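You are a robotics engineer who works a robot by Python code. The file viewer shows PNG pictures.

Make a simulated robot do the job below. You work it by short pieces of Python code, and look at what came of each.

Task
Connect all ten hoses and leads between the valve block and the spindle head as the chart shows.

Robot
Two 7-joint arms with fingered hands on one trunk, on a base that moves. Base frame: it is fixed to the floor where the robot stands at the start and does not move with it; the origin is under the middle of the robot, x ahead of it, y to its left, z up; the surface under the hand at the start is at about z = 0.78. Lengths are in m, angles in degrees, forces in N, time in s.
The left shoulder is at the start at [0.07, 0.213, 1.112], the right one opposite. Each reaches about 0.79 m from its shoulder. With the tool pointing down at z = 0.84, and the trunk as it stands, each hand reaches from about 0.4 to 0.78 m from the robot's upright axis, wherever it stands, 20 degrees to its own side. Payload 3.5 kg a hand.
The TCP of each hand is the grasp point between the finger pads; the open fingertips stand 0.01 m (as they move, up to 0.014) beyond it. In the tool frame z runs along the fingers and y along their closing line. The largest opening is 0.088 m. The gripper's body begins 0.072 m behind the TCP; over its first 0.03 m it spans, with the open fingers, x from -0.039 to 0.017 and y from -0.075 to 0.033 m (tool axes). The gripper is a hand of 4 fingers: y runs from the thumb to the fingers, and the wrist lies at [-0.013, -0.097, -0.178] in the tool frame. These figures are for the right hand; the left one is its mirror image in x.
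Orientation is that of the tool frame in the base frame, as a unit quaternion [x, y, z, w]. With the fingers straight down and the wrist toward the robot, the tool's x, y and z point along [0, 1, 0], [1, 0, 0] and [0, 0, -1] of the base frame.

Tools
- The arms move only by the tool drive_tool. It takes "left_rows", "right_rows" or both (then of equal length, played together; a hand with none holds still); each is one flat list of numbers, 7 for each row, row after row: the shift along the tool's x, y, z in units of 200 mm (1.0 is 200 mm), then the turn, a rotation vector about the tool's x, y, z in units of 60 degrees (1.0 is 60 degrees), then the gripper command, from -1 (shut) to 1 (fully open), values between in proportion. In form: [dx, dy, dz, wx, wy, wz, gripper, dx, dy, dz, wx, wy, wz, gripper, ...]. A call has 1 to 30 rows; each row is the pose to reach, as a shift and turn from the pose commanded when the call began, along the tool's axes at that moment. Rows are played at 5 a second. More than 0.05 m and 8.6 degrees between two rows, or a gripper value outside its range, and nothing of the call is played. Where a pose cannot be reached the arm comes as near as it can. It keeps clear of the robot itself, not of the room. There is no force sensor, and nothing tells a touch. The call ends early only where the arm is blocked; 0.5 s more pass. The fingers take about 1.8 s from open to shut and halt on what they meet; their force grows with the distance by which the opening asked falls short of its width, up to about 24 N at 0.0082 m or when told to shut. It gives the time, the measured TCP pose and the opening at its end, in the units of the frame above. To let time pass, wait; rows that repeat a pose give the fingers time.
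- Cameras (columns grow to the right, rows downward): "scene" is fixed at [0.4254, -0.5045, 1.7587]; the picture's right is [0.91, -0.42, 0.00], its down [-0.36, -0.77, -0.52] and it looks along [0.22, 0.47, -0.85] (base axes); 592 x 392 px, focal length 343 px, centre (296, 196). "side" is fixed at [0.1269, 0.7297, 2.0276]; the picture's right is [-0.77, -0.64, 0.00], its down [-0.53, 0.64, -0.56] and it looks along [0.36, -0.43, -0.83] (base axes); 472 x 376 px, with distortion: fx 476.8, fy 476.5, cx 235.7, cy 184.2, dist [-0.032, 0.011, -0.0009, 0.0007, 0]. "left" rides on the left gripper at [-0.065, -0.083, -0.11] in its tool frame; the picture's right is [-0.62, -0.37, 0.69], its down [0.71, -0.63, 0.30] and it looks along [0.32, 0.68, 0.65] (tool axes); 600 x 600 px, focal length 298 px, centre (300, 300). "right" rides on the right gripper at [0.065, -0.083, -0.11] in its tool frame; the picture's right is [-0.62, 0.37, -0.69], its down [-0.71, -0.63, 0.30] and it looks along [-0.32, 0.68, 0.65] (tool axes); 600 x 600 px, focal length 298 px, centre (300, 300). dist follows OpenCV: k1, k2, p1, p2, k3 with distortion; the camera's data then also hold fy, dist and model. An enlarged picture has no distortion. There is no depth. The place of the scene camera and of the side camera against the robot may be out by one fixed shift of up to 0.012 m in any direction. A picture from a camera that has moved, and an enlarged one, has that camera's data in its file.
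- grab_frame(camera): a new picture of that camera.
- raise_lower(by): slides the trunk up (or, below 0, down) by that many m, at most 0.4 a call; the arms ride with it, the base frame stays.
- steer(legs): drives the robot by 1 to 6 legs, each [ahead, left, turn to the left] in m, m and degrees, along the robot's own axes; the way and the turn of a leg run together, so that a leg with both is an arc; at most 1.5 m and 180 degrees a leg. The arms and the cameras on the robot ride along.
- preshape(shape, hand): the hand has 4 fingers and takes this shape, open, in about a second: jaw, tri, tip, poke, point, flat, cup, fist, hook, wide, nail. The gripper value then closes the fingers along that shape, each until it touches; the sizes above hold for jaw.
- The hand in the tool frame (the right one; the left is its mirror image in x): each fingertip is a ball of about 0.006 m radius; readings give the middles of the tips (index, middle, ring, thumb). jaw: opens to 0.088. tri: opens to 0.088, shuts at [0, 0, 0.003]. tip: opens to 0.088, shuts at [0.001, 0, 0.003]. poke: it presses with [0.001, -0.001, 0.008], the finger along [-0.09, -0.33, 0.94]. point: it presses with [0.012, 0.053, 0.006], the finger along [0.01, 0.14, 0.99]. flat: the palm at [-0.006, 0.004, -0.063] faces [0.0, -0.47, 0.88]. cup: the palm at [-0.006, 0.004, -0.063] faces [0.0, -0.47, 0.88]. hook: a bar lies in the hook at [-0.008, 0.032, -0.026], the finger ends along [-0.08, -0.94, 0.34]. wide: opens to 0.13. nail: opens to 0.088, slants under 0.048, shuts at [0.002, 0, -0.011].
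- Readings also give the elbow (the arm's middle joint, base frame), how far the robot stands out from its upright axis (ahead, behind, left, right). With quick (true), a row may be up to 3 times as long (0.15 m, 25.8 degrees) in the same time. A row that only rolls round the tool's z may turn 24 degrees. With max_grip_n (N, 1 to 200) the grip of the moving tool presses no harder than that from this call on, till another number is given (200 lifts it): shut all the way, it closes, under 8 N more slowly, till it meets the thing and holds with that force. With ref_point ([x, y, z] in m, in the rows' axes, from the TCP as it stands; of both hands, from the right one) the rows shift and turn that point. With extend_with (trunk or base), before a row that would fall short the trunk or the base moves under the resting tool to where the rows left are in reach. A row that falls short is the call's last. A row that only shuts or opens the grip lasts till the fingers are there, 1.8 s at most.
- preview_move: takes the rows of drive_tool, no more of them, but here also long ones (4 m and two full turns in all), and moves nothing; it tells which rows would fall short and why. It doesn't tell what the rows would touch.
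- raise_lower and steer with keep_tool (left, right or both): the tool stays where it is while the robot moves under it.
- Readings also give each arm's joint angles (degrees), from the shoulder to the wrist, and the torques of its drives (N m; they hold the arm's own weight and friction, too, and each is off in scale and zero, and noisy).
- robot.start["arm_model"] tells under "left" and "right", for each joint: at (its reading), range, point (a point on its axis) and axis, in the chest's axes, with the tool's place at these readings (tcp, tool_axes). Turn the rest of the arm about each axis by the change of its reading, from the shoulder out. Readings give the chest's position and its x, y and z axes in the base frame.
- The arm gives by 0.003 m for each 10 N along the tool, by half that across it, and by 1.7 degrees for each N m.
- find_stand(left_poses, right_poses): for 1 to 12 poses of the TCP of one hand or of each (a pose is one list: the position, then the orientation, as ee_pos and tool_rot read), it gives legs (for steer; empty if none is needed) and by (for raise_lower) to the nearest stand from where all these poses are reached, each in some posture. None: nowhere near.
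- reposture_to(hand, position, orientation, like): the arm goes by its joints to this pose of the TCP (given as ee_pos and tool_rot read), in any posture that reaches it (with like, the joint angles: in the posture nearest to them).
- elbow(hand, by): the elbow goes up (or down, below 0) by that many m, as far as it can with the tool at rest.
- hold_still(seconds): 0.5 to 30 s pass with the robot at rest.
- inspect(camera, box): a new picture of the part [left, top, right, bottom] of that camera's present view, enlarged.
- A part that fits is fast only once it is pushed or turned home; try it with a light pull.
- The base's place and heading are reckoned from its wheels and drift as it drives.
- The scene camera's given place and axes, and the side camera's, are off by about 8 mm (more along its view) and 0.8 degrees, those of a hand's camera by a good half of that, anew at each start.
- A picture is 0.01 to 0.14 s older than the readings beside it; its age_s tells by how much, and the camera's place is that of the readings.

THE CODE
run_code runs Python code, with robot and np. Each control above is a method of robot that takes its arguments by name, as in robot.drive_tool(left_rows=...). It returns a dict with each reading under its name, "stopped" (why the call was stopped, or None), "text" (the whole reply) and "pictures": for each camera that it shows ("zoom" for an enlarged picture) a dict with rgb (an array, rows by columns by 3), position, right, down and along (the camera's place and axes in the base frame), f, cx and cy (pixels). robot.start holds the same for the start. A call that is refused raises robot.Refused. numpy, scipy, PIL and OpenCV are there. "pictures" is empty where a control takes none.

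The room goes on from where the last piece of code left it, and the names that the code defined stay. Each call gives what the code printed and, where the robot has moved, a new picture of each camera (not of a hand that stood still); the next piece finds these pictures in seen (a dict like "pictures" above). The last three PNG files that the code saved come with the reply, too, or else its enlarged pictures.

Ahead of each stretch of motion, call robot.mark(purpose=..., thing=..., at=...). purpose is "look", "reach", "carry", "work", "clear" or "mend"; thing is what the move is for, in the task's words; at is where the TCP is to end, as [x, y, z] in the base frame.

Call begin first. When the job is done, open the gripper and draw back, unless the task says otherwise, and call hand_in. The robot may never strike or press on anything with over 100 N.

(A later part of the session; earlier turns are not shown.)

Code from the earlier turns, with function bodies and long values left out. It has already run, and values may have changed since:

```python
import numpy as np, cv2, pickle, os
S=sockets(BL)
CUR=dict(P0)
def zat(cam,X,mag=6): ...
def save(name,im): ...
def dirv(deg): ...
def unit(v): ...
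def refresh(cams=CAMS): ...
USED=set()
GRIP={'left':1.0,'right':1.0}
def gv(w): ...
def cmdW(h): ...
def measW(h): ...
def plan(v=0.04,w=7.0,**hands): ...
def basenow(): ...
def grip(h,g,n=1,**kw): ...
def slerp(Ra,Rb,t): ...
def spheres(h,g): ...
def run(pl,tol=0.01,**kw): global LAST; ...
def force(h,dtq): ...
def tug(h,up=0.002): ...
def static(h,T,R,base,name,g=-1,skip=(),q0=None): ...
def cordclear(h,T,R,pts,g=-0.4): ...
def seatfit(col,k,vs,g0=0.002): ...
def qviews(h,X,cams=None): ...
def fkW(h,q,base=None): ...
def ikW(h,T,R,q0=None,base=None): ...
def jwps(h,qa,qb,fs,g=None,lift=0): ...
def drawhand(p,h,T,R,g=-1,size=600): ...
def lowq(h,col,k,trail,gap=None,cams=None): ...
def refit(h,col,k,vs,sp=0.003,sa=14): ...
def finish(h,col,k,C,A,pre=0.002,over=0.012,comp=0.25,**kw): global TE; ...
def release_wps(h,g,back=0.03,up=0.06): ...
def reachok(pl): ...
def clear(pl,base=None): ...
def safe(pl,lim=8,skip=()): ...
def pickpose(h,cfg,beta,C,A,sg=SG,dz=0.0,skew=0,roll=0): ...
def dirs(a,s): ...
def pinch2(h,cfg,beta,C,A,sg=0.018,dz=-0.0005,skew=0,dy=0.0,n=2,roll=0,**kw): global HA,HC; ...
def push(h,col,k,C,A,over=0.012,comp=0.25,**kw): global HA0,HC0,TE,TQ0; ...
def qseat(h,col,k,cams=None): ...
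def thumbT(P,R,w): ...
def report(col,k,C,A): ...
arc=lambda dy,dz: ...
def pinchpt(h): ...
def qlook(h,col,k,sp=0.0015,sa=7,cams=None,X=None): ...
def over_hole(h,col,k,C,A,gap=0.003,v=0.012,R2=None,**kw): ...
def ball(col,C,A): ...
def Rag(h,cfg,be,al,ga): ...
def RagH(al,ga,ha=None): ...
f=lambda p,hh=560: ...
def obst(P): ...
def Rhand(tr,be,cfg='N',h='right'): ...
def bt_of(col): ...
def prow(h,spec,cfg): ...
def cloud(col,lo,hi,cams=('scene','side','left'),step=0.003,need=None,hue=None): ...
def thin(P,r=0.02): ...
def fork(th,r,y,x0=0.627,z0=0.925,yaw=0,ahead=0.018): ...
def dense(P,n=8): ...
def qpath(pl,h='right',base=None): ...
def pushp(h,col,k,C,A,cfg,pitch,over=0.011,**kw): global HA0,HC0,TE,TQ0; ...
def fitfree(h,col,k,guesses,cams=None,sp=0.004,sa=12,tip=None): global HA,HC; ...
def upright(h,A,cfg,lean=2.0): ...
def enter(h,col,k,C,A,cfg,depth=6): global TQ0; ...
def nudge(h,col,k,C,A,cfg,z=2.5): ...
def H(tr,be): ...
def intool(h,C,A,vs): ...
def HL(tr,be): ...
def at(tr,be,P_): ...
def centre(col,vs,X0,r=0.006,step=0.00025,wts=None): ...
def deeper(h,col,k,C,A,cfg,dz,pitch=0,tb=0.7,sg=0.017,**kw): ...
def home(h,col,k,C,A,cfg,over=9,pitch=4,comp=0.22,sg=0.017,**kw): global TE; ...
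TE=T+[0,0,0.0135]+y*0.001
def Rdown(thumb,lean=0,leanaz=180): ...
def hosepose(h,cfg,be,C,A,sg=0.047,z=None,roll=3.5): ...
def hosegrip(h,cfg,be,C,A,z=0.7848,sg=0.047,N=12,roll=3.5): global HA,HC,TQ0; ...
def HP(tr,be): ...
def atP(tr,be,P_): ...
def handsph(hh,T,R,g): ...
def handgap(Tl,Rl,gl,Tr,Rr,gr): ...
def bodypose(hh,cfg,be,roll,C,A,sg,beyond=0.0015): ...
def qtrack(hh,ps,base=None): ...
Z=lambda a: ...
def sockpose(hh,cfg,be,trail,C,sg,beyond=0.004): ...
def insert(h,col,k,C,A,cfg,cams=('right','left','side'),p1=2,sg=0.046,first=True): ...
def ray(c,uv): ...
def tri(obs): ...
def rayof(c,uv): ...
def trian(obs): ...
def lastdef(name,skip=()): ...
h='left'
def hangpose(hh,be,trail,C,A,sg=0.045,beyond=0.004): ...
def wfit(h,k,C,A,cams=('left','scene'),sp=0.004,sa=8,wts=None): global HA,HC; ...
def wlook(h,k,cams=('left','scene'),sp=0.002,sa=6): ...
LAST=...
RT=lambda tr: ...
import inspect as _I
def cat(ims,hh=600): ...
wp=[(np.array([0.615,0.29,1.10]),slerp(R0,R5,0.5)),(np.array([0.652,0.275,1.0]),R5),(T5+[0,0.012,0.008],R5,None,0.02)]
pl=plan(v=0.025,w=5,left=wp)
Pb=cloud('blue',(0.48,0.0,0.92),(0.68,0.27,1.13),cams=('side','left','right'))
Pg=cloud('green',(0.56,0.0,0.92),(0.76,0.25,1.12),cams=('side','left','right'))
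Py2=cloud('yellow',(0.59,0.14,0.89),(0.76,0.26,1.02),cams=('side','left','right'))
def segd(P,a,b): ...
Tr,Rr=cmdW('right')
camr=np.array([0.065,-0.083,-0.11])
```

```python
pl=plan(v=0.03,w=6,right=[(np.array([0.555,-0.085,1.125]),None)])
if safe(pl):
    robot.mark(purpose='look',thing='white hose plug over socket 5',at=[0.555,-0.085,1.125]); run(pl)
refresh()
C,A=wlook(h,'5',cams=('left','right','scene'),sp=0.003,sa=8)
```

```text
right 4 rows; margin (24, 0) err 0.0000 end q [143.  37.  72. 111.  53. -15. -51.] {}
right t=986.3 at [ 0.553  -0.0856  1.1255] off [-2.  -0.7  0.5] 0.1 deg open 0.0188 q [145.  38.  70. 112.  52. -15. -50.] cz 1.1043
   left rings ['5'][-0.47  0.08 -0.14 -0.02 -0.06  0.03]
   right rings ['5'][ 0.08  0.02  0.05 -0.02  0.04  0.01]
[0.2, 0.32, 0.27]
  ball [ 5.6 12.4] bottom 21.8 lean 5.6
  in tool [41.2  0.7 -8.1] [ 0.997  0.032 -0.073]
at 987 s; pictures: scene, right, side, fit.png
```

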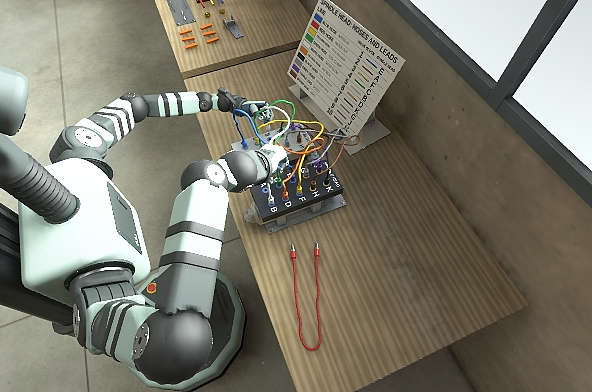

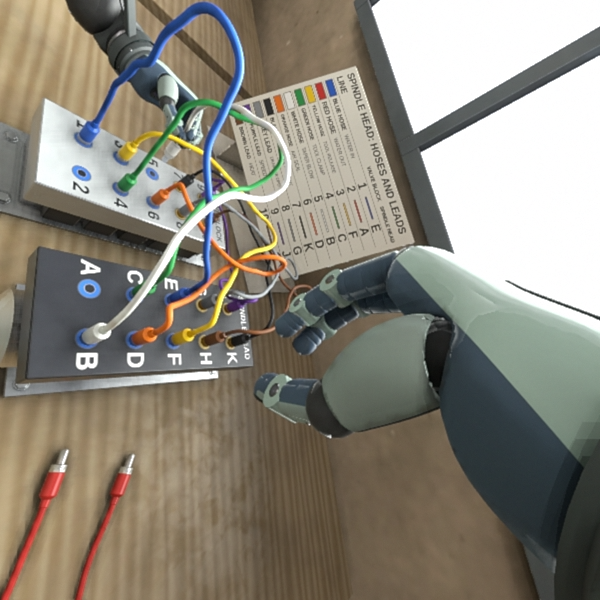

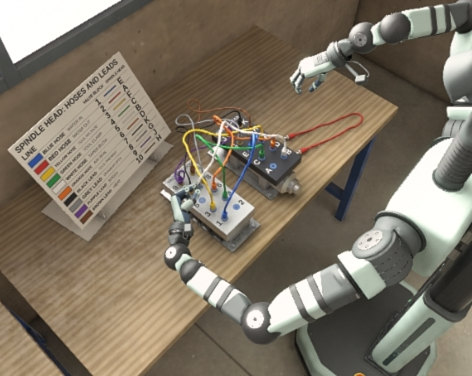

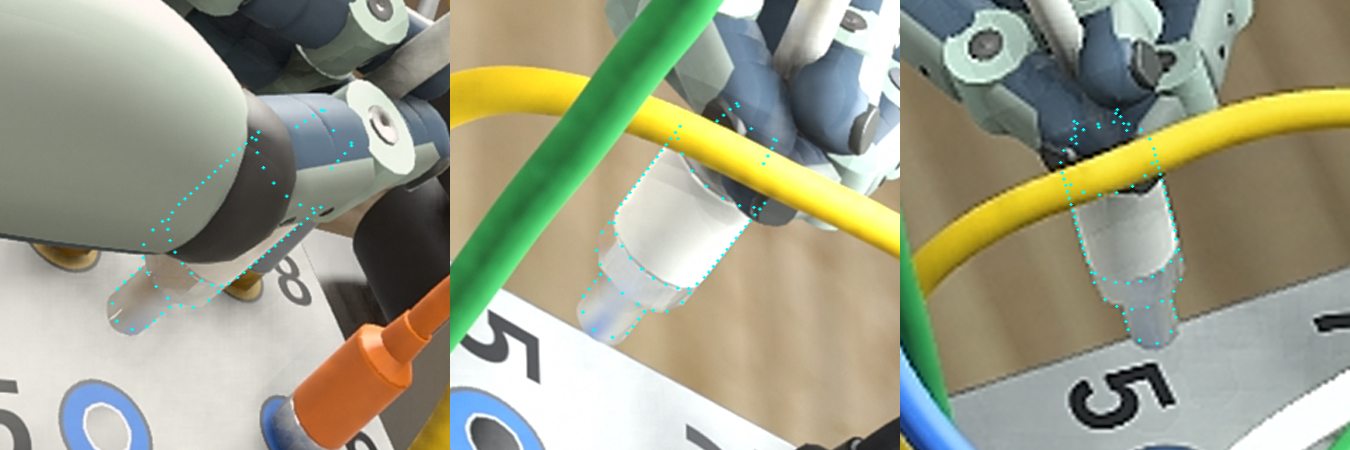

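```python
R2=upright(h,A,'N',0)
robot.mark(purpose='carry',thing='white hose plug over socket 5',at=[float(x) for x in S['5']+[0,0,0.06]])
print(over_hole(h,'white','5',C,A,gap=0.0035,R2=R2))
refresh()
C,A=wlook(h,'5',cams=('left','right','scene'),sp=0.002,sa=5)
```

```text
left 3 rows; margin (25, 0) err 0.0000 end q [ 46.  60. 114.  75.  -7. -46. -16.] {'valve': (31.2, 'rpip', 2), 'p7': (22.3, 'mpip', 2), 'p3': (26.0, 'tip', 2)}
left t=987.6 at [0.6557 0.2276 0.9226] off [ 0.6 -0.8 -1.6] 0.2 deg open 0.0 q [ 41.  59. 126.  75.   4. -46. -23.] cz 1.1043
True
   left rings ['5'][ 0.07 -0.97  0.29  0.12  0.02  0.02]
   right rings ['5'][ 0.07  0.02  0.05 -0.02  0.04  0.01]
[0.17, 0.3, 0.26]
  ball [-1.   0.3] bottom 2.3 lean 1.8
  in tool [43.7 -0.5 -7.7] [ 0.999  0.018 -0.042]
at 988 s; pictures: scene, left, side, fit.png
```

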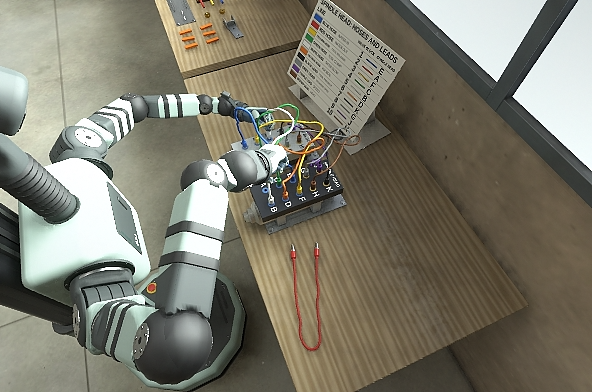

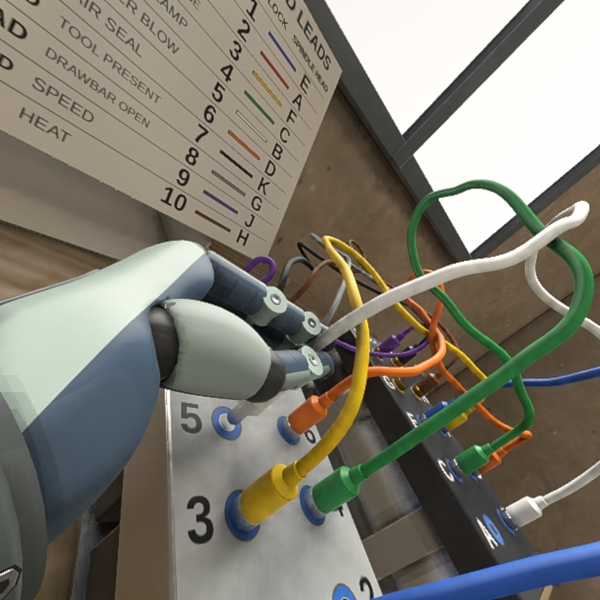

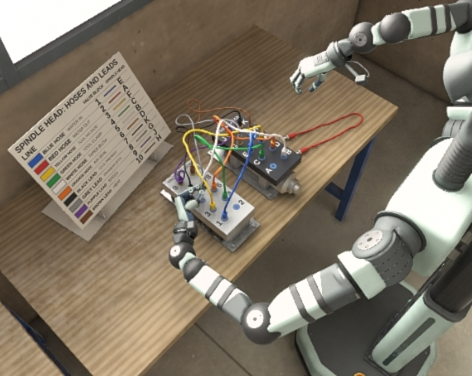

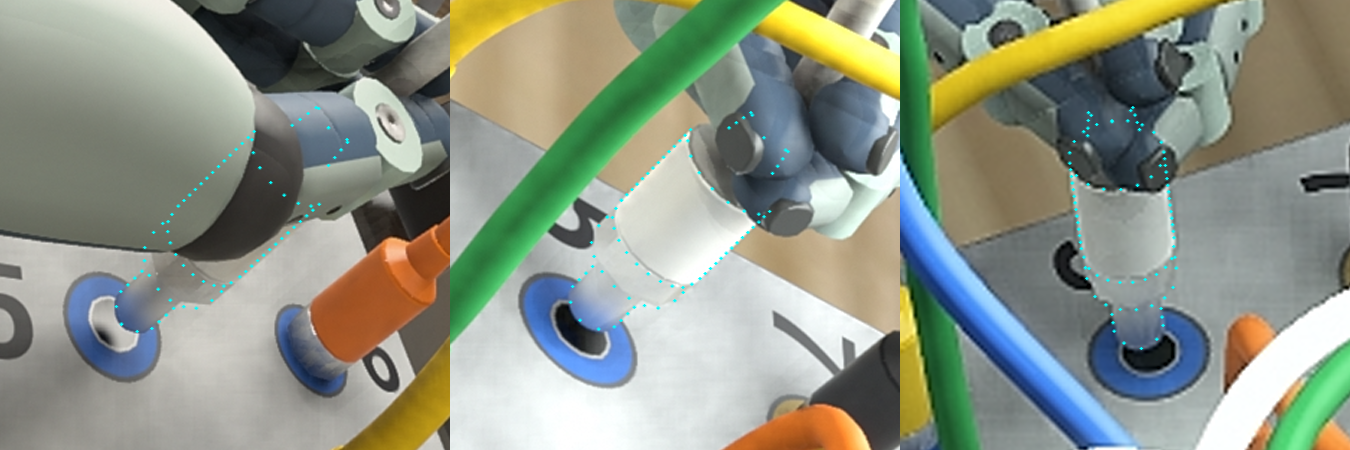

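```python
print(enter(h,'white','5',C,A,'N',7))
refresh()
C,A=wlook(h,'5',cams=('left','right','scene'),sp=0.002,sa=4); print('gap',(C-S['5'])*1000)
```

```text
left t=989.2 at [0.6558 0.2283 0.9144] off [-0.4  0.2 -0.5] 0.3 deg open 0.0 q [ 41.  58. 125.  73.   3. -47. -24.] cz 1.1044
force [-0.2 -0.1  2.7]
True
   left rings ['5'][-0.49 -0.12 -0.04  0.01 -0.06  0.02]
   right rings ['5'][ 0.08  0.    0.04 -0.01  0.04  0.01]
[0.2, 0.33, 0.3]
  ball [0.1 0.3] bottom -4.8 lean 0.9
  in tool [42.6  0.3 -6.7] [ 0.998  0.027 -0.059]
gap [ 0.0508  0.4481 11.3274]
at 989 s; pictures: scene, left, side, fit.png
```

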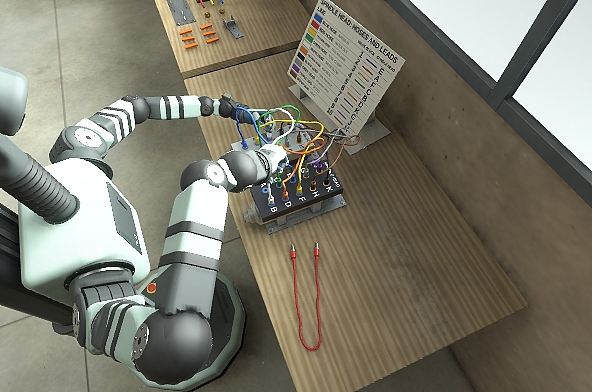

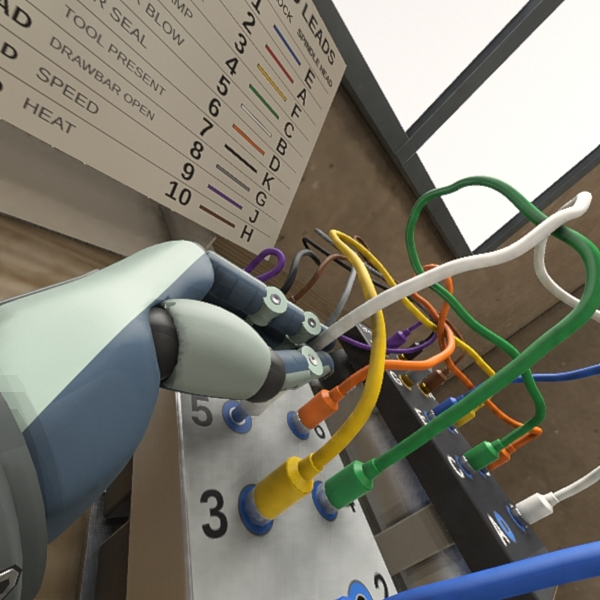

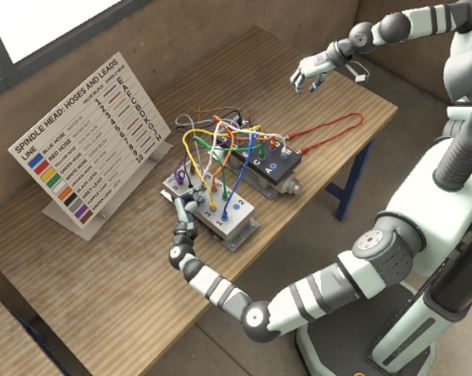

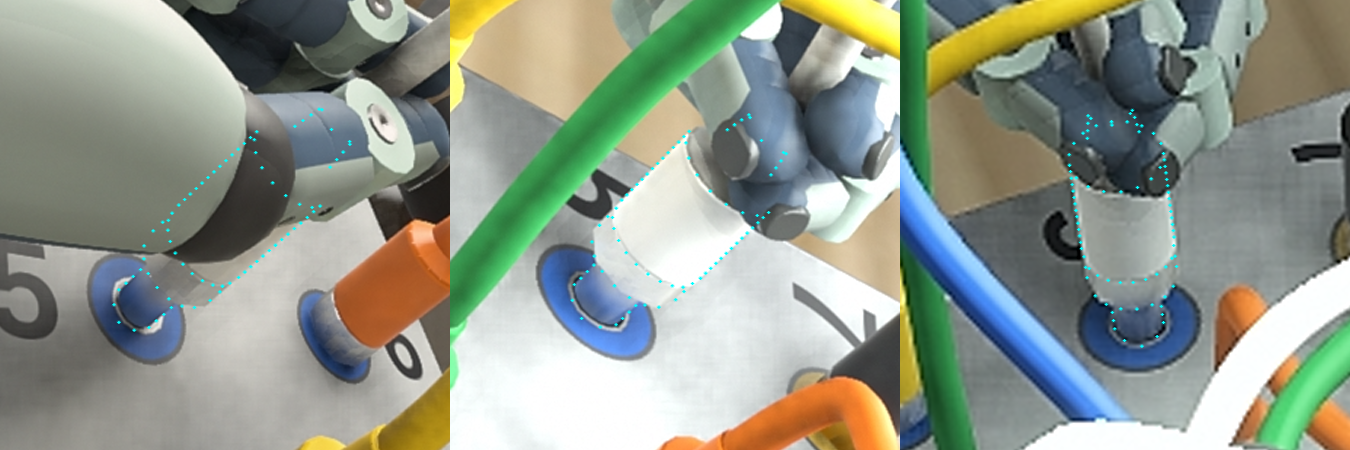

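```python
print(deeper(h,'white','5',C,A,'N',7,pitch=2,tb=0,sg=0.043))
refresh()
C,A=wlook(h,'5',cams=('left','right','scene'),sp=0.002,sa=4); print('gap',(C-S['5'])*1000)
```

```text
left t=990.4 at [0.6563 0.2265 0.9103] off [ 0.  -0.3  2.3] 0.4 deg open 0.0 q [ 42.  58. 124.  73.   4. -46. -25.] cz 1.1052
force [ 0.2 -0.8  5. ]
True
   left rings ['5'][-0.12  0.29 -0.13 -0.04 -0.02 -0.  ]
   right rings ['5'][ 0.21 -0.05  0.08  0.    0.1   0.04]
[0.22, 0.34, 0.32]
  ball [0.3 0.2] bottom -9.1 lean 0.5
  in tool [43.   0.3 -6.9] [ 0.999  0.016 -0.042]
gap [0.4535 0.1911 6.9898]
at 990 s; pictures: scene, left, side, fit.png
```

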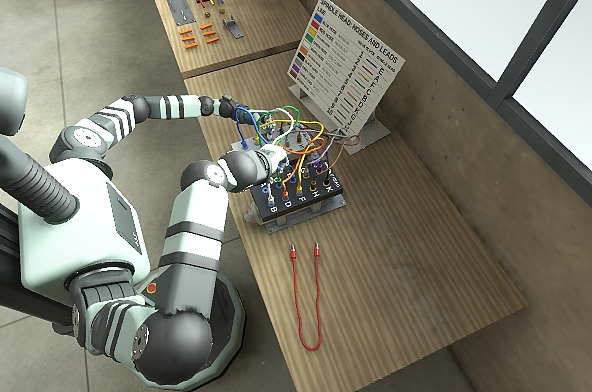

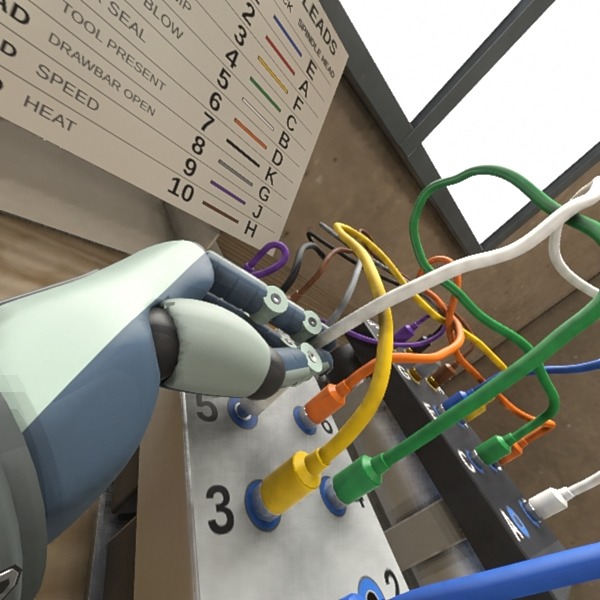

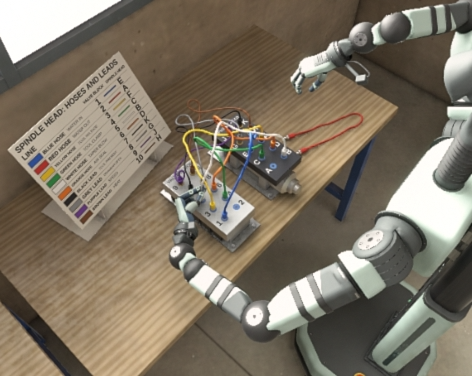

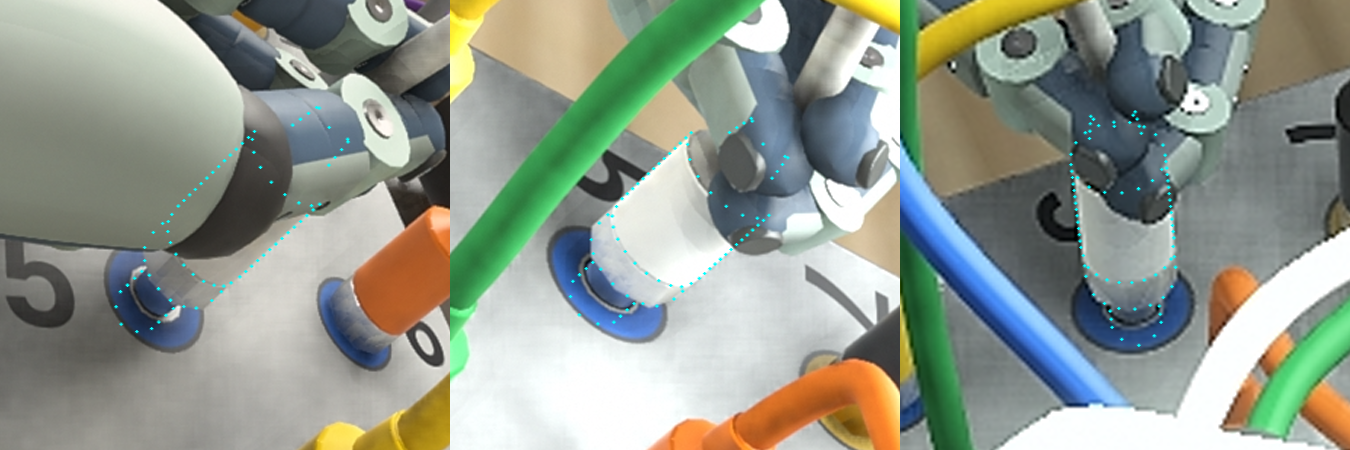

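```python
print(home(h,'white','5',C,A,'N',over=7,pitch=3,comp=0.05,sg=0.035,max_grip_n=16))
refresh()
vs=qviews(h,S['5']+[0,0,0.012],('left','right','scene')); C,A=seatfit('white','5',vs)
```

```text
left t=991.9 at [0.656  0.2251 0.9002] off [ 0.6 -1.5  5.5] 0.4 deg open 0.0 q [ 43.  58. 121.  73.   5. -45. -28.] cz 1.104
force [-1.2 -0.7 11.8]
True
   left rings []
   right rings ['5'][ 0.21 -0.03  0.09 -0.    0.1   0.04]
seat white 5 gap 0.2 xy [0.1 0.1] top leans [ 2.5 -0.5] [('left', 0.14), ('right', 0.32), ('scene', 0.3)]
at 992 s; pictures: scene, left, side, seat.png
```

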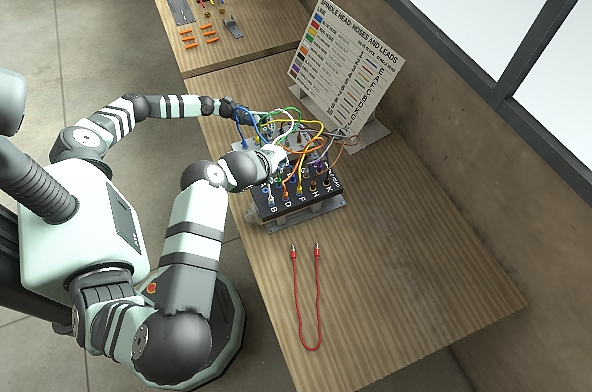

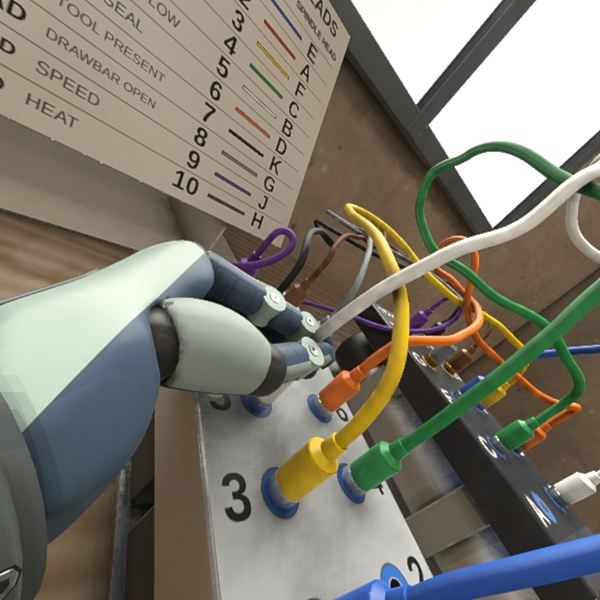

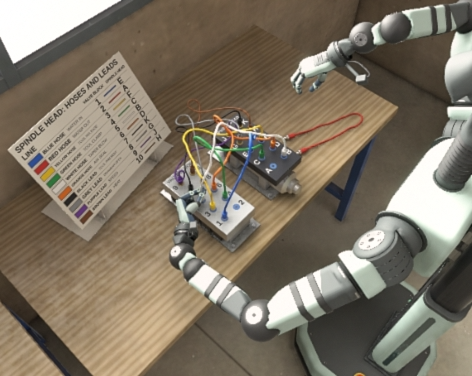

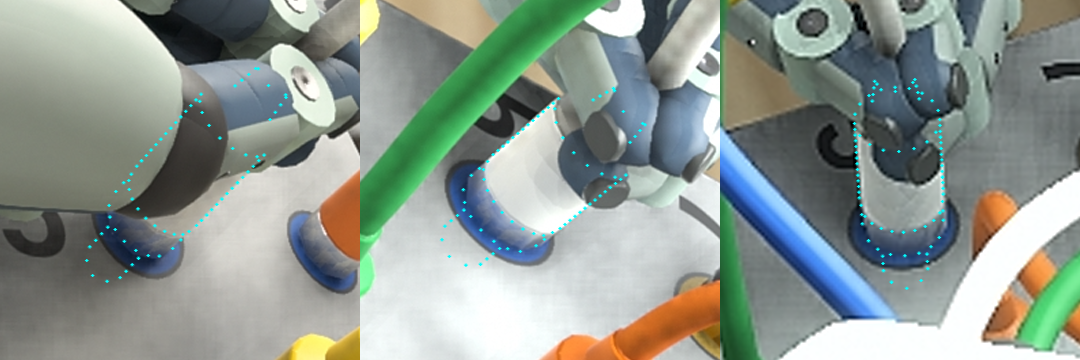

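```python
robot.mark(purpose='work',thing='light pull on the white plug in socket 5',at=[float(x) for x in TE])
print(tug(h,0.001))
refresh()
vs=qviews(h,S['5']+[0,0,0.012],('left','right','scene')); C,A=seatfit('white','5',vs)
Tm,Rm=measW(h); ft=np.array(LAST[h+'_fingertips']); print(np.round((Tm+ft@Rm.T-S['5'])*1000,1))
```

```text
left t=993.3 at [0.6559 0.2254 0.9019] off [ 0.1 -1.3 -3.8] 0.4 deg open 0.0 q [ 44.  59. 121.  74.   5. -44. -27.] cz 1.1043
force on hand [-1.  -1.2 -6. ]
True
   left rings []
   right rings ['5'][ 0.28 -0.16  0.07  0.05  0.14  0.07]
seat white 5 gap 0.9 xy [0.1 0.1] top leans [0.6 1.3] [('left', 0.17), ('right', 0.33), ('scene', 0.32)]
[[ 3.4 -9.9 49.9]
 [-3.1 -8.8 34.2]
 [-3.3 49.3 22.2]
 [-2.4 -8.4 44.6]]
at 993 s; pictures: scene, left, side, seat.png
```

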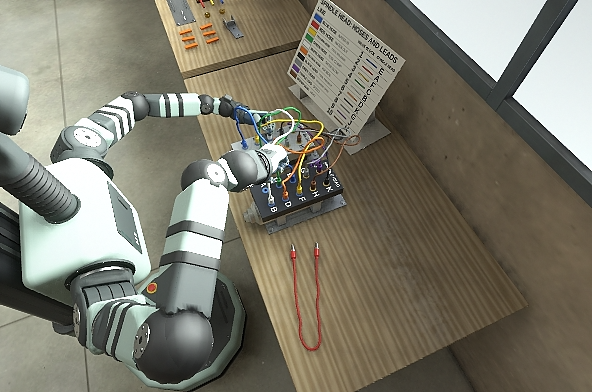

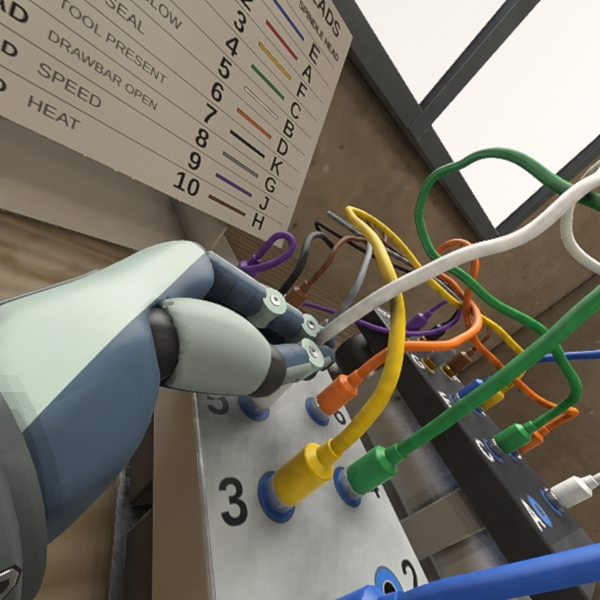

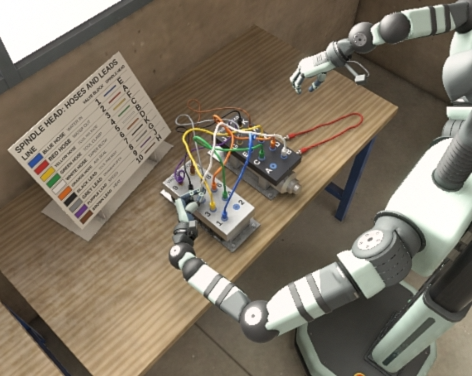

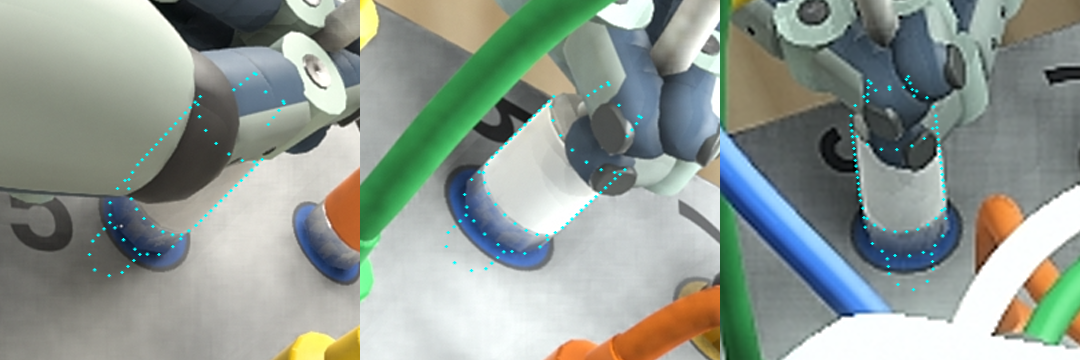

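```python
T,R=cmdW(h)
robot.mark(purpose='work',thing='settle the white plug in socket 5',at=[float(x) for x in T-[0,0,0.004]])
ok=run({h:[(T-[0,0,0.004],R,-1),(T-[0,0,0.008],R,-1),(T-[0,0,0.0095],R,-1),(T-[0,0,0.0095],R,-1),(T-[0,0,0.006],R,-1),(T-[0,0,0.004],R,-1)]})
refresh(); vs=qviews(h,S['5']+[0,0,0.012],('left','right','scene')); C,A=seatfit('white','5',vs); USED.add('5')
vs=qviews(h,S['3']+[0,0,0.012],('left','right','scene','side')); C3,A3=seatfit('yellow','3',vs)
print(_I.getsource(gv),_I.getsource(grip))
for tr,be in ((88,78),(88,85),(95,82),(80,82)):
    T3,R3=sockpose(h,'N',be,tr,S['3'],0.041,0.005); static(h,T3,R3,basenow(),'tr%d be%d'%(tr,be),g=gv(0.017),q0=np.array(LAST['left_joint angles']),skip=('p3',)); print(cordclear(h,T3,R3,np.vstack([Py2,Pb,Pg]),gv(0.017)))
```

```text
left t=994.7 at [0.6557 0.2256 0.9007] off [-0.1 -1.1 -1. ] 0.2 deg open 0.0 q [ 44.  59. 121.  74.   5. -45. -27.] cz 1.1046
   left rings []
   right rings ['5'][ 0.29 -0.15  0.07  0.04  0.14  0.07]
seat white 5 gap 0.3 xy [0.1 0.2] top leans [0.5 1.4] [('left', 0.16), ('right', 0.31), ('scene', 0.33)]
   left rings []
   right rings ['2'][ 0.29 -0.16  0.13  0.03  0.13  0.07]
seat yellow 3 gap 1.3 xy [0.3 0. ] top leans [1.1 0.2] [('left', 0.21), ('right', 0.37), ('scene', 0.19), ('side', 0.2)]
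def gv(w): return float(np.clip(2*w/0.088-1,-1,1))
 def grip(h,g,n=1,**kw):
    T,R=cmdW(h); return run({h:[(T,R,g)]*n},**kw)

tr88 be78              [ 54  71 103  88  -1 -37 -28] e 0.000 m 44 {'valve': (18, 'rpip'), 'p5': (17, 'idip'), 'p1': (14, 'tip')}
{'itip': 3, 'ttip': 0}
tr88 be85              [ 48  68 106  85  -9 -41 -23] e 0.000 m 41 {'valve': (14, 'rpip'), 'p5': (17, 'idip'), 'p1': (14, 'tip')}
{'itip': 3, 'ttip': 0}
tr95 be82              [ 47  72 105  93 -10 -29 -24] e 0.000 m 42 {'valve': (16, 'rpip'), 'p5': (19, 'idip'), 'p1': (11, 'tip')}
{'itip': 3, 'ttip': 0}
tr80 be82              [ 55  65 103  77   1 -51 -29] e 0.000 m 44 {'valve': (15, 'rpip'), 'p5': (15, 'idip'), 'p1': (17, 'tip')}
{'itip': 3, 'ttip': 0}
at 995 s; pictures: scene, side, seat.png
```

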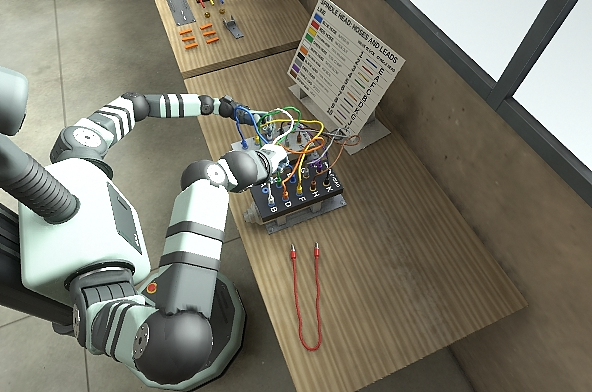

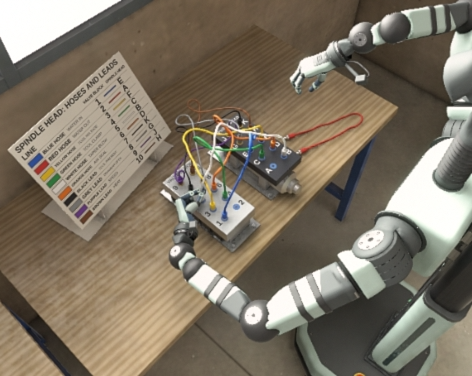

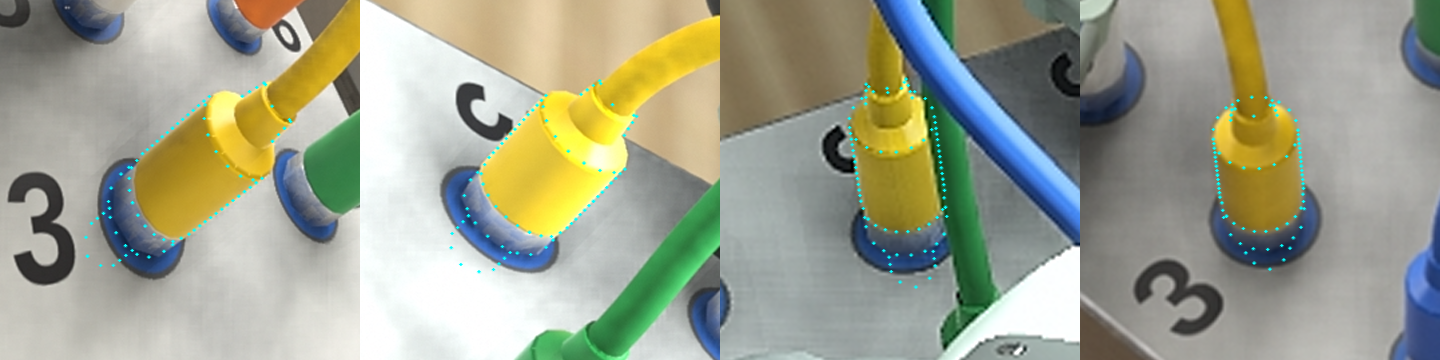

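```python
T,R=cmdW(h); g=gv(0.019); d=dirv(88)
T3,R3=sockpose(h,'N',82,88,S['3'],0.041,0.005)
wp=[(T+0.008*d,R,g),(T+0.030*d+[-0.004,0,0.002],slerp(R,R3,0.3),g),(T3+0.027*d+[0.004,0,0.001],R3,g),(T3+0.012*d,R3,g),(T3,R3,g)]
pl=plan(v=0.014,w=5,left=wp); print(safe(pl,lim=2,skip=('p5','p3')))
for r,(T_,R_,g_) in zip(clear(pl)[h],pl[h]): print(np.round(T_,3),{k:(round(v[0]),v[1]) for k,v in r.items() if v[0]<12})
```

```text
left 9 rows; margin (30, 0) err 0.0000 end q [ 54.  71.  98.  87. -10. -39. -23.] {'valve': (11.4, 'rpip', 0), 'p5': (-1.5, 'ttip', 0), 'p6': (33.7, 'ttip', 0), 'p7': (16.9, 'idip', 1), 'p3': (2.1, 'ttip', 7), 'p1': (12.7, 'tip', 8)}
True
[0.656 0.227 0.902] {'valve': (11, 'rpip'), 'p5': (-2, 'ttip')}
[0.656 0.231 0.902] {'valve': (11, 'rpip'), 'p5': (0, 'ttip')}
[0.655 0.243 0.902] {'p5': (6, 'ttip')}
[0.652 0.257 0.904] {}
[0.637 0.258 0.903] {}
[0.619 0.258 0.902] {}
[0.612 0.249 0.901] {'p3': (8, 'ttip')}
[0.611 0.236 0.901] {'p3': (2, 'ttip')}
[0.611 0.231 0.901] {'p3': (3, 'ttip')}
at 995 s; pictures: scene, side
```

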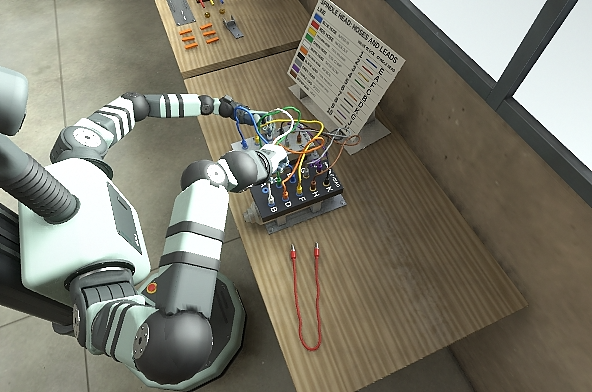

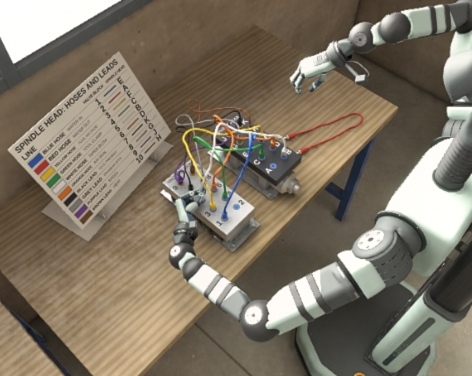

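```python
robot.mark(purpose='clear',thing='white plug in socket 5',at=[float(x) for x in T+0.03*d])
pl2={h:[(T,R,g)]+[(a,b,g) for a,b,c in pl[h][:4]]}
if run(pl2):
    robot.mark(purpose='reach',thing='yellow plug in socket 3',at=[float(x) for x in T3])
    pl=plan(v=0.014,w=5,left=wp[2:])
    if safe(pl,lim=2,skip=('p3',)): run(pl)
refresh()
Tm,Rm=measW(h); ft=np.array(LAST[h+'_fingertips']); print(np.round((Tm+ft@Rm.T-S['3'])*1000,1))
save('a',cat([zat(c,S['3']+[0,0,0.03],m)['rgb'] for c,m in (('left',2),('right',5),('scene',6))],500))
```

```text
left t=996.8 at [0.6529 0.2579 0.9027] off [ 0.6  1.1 -1. ] 0.4 deg open 0.0192 q [ 46.  62. 119.  71.   6. -48. -28.] cz 1.1047
left 6 rows; margin (31, 0) err 0.0000 end q [ 51.  71. 103.  87.  -7. -39. -24.] {'valve': (15.4, 'rpip', 5), 'p5': (13.0, 'itip', 0), 'p3': (2.1, 'ttip', 4), 'p1': (12.7, 'tip', 5)}
left t=998.6 at [0.6118 0.2308 0.8989] off [ 0.7 -0.6 -1.9] 0.3 deg open 0.0192 q [ 41.  70. 118.  88.   1. -39. -29.] cz 1.1047
[[ 16.5  -6.7  45.9]
 [ 16.7  -4.6  31.3]
 [ -2.6  47.2  24.7]
 [-16.2  -5.1  38.6]]
at 999 s; pictures: scene, left, side, a.png
```

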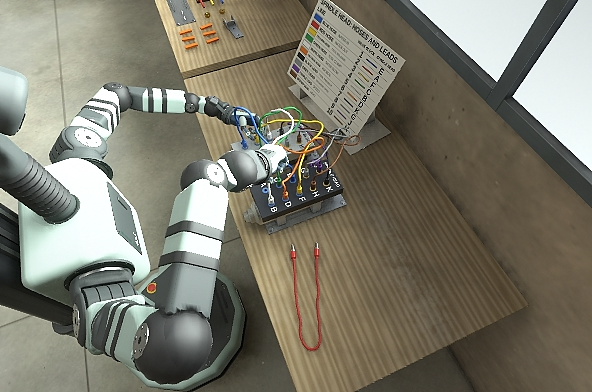

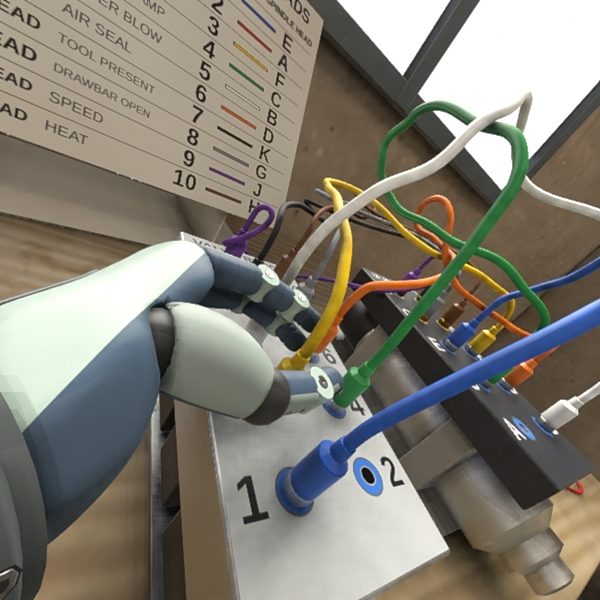

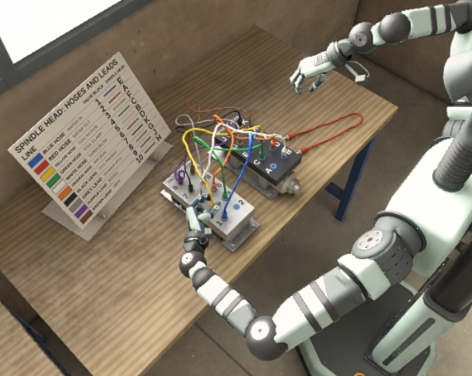

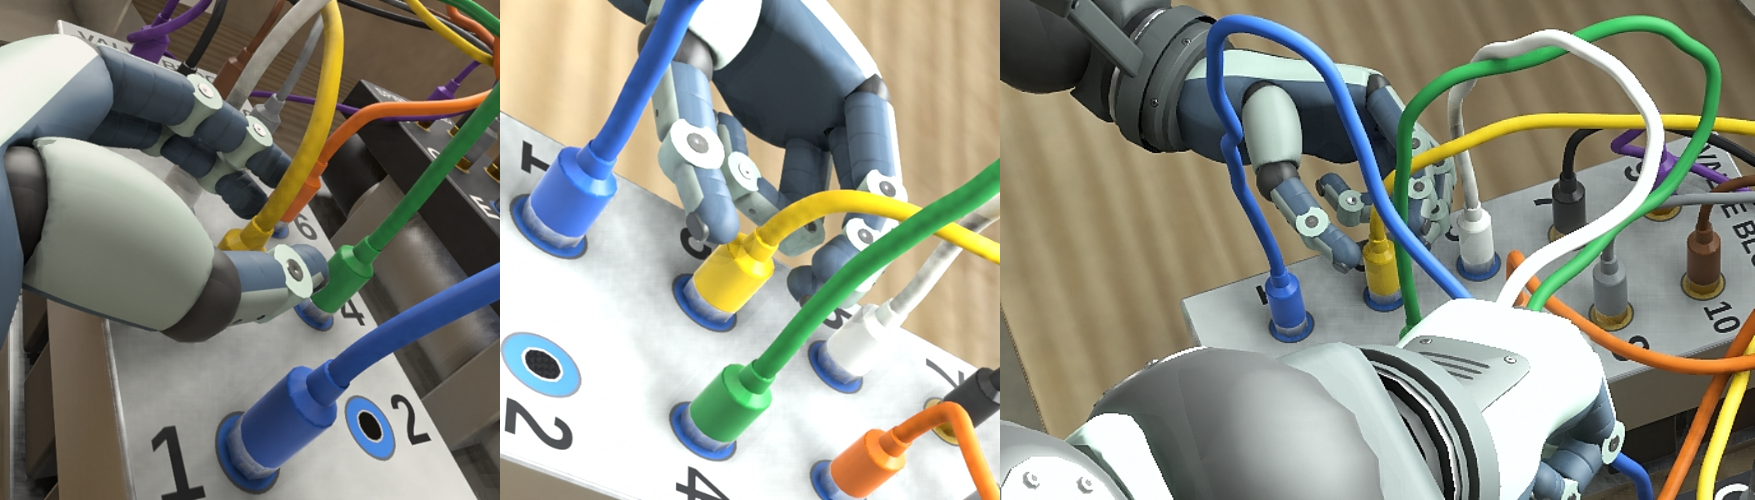

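```python
T,R=cmdW(h); robot.mark(purpose='work',thing='press the yellow plug home in socket 3',at=[float(x) for x in T-[0,0,0.002]])
run({h:[(T+[0,0,0.0025],R,gv(0.014)),(T+[0,0,0.0025],R,-1),(T+[0,0,0.0025],R,-1),(T+[0,0,0.0025],R,-1),(T+[0,0,0.0025],R,-1)]},max_grip_n=16)
TQ0=np.array(LAST[h+'_joint torques'])
Tm,Rm=measW(h); ft=np.array(LAST[h+'_fingertips']); print(np.round((Tm+ft@Rm.T-S['3'])*1000,1))
run(prow(h,[(0,0,-2.5*i,-0.6*i) for i in range(1,5)],'N'),tol=0.02); print('force',np.round(force(h,np.array(LAST[h+'_joint torques'])-TQ0),1))
refresh(); vs=qviews(h,S['3']+[0,0,0.012],('right','scene','left')); C3,A3=seatfit('yellow','3',vs)
Tm,Rm=measW(h); ft=np.array(LAST[h+'_fingertips']); print(np.round((Tm+ft@Rm.T-S['3'])*1000,1))
```

```text
left t=1000.6 at [0.6125 0.2308 0.9014] off [ 1.4 -0.6 -1.9] 0.3 deg open 0.0 q [ 41.  70. 118.  88.   1. -38. -29.] cz 1.1047
[[ 4.6 -7.4 49.2]
 [ 6.6 -6.6 33.3]
 [-3.3 51.3 27.2]
 [-7.1 -6.2 40.4]]
left t=1002.0 at [0.6115 0.2316 0.9015] off [0.4 0.2 8.1] 0.5 deg open 0.0 q [ 43.  70. 117.  88.   3. -38. -31.] cz 1.1055
force [-1.8  0.3 11.9]
   right rings ['2'][ 0.08  0.16  0.12 -0.06  0.05 -0.02]
   left rings ['2'][ 0.28  0.15 -0.15 -0.03  0.04 -0.01]
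seat yellow 3 gap 0.8 xy [ 0.2 -0. ] top leans [ 0.9 -1.6] [('right', 0.29), ('scene', 0.13), ('left', 0.13)]
[[ 2.9 -7.7 51.4]
 [ 5.1 -4.9 32.7]
 [-0.6 56.6 29.6]
 [-5.6 -5.4 42.8]]
at 1002 s; pictures: scene, left, side, seat.png
```

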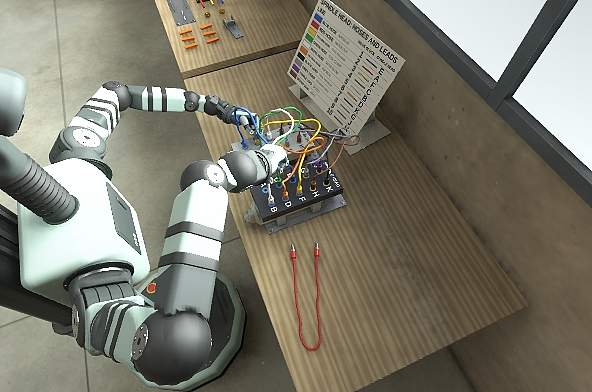

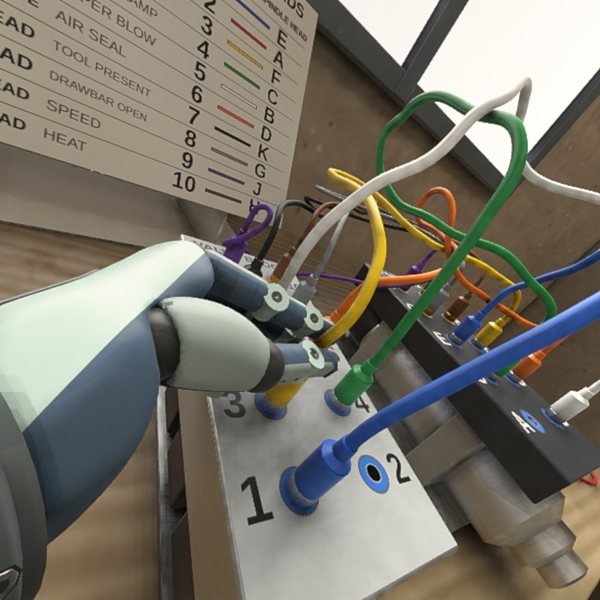

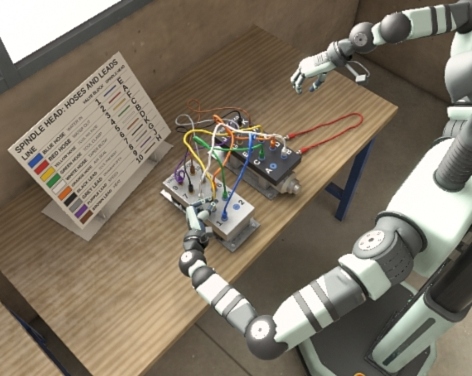

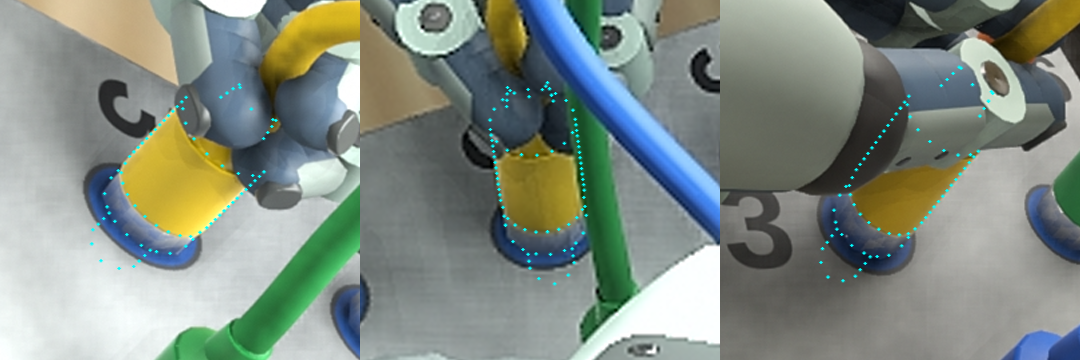

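```python
v0=vs
run(prow(h,[(0,0,-2,-0.5),(0,0,-4,-1.0)],'N'),tol=0.02); print('force',np.round(force(h,np.array(LAST[h+'_joint torques'])-TQ0),1))
refresh(); vs=qviews(h,S['3']+[0,0,0.012],('right','scene','left')); C3,A3=seatfit('yellow','3',vs)
save('a',np.vstack([cat([p['rgb'] for p,w in v],500) for v in (v0,vs)]))
```

```text
left t=1002.7 at [0.6117 0.2295 0.8984] off [ 0.6 -1.9  8.9] 0.7 deg open 0.0 q [ 44.  70. 116.  88.   3. -38. -32.] cz 1.1055
force [-3.2  1.  16.8]
   right rings ['2'][ 0.09  0.15  0.13 -0.06  0.06 -0.02]
   left rings ['2'][-0.27 -0.16  0.16  0.03 -0.04  0.01]
seat yellow 3 gap 0.7 xy [ 0.2 -0.2] top leans [ 0.9 -1.5] [('right', 0.29), ('scene', 0.12), ('left', 0.12)]
at 1003 s; pictures: scene, side, seat.png, a.png
```

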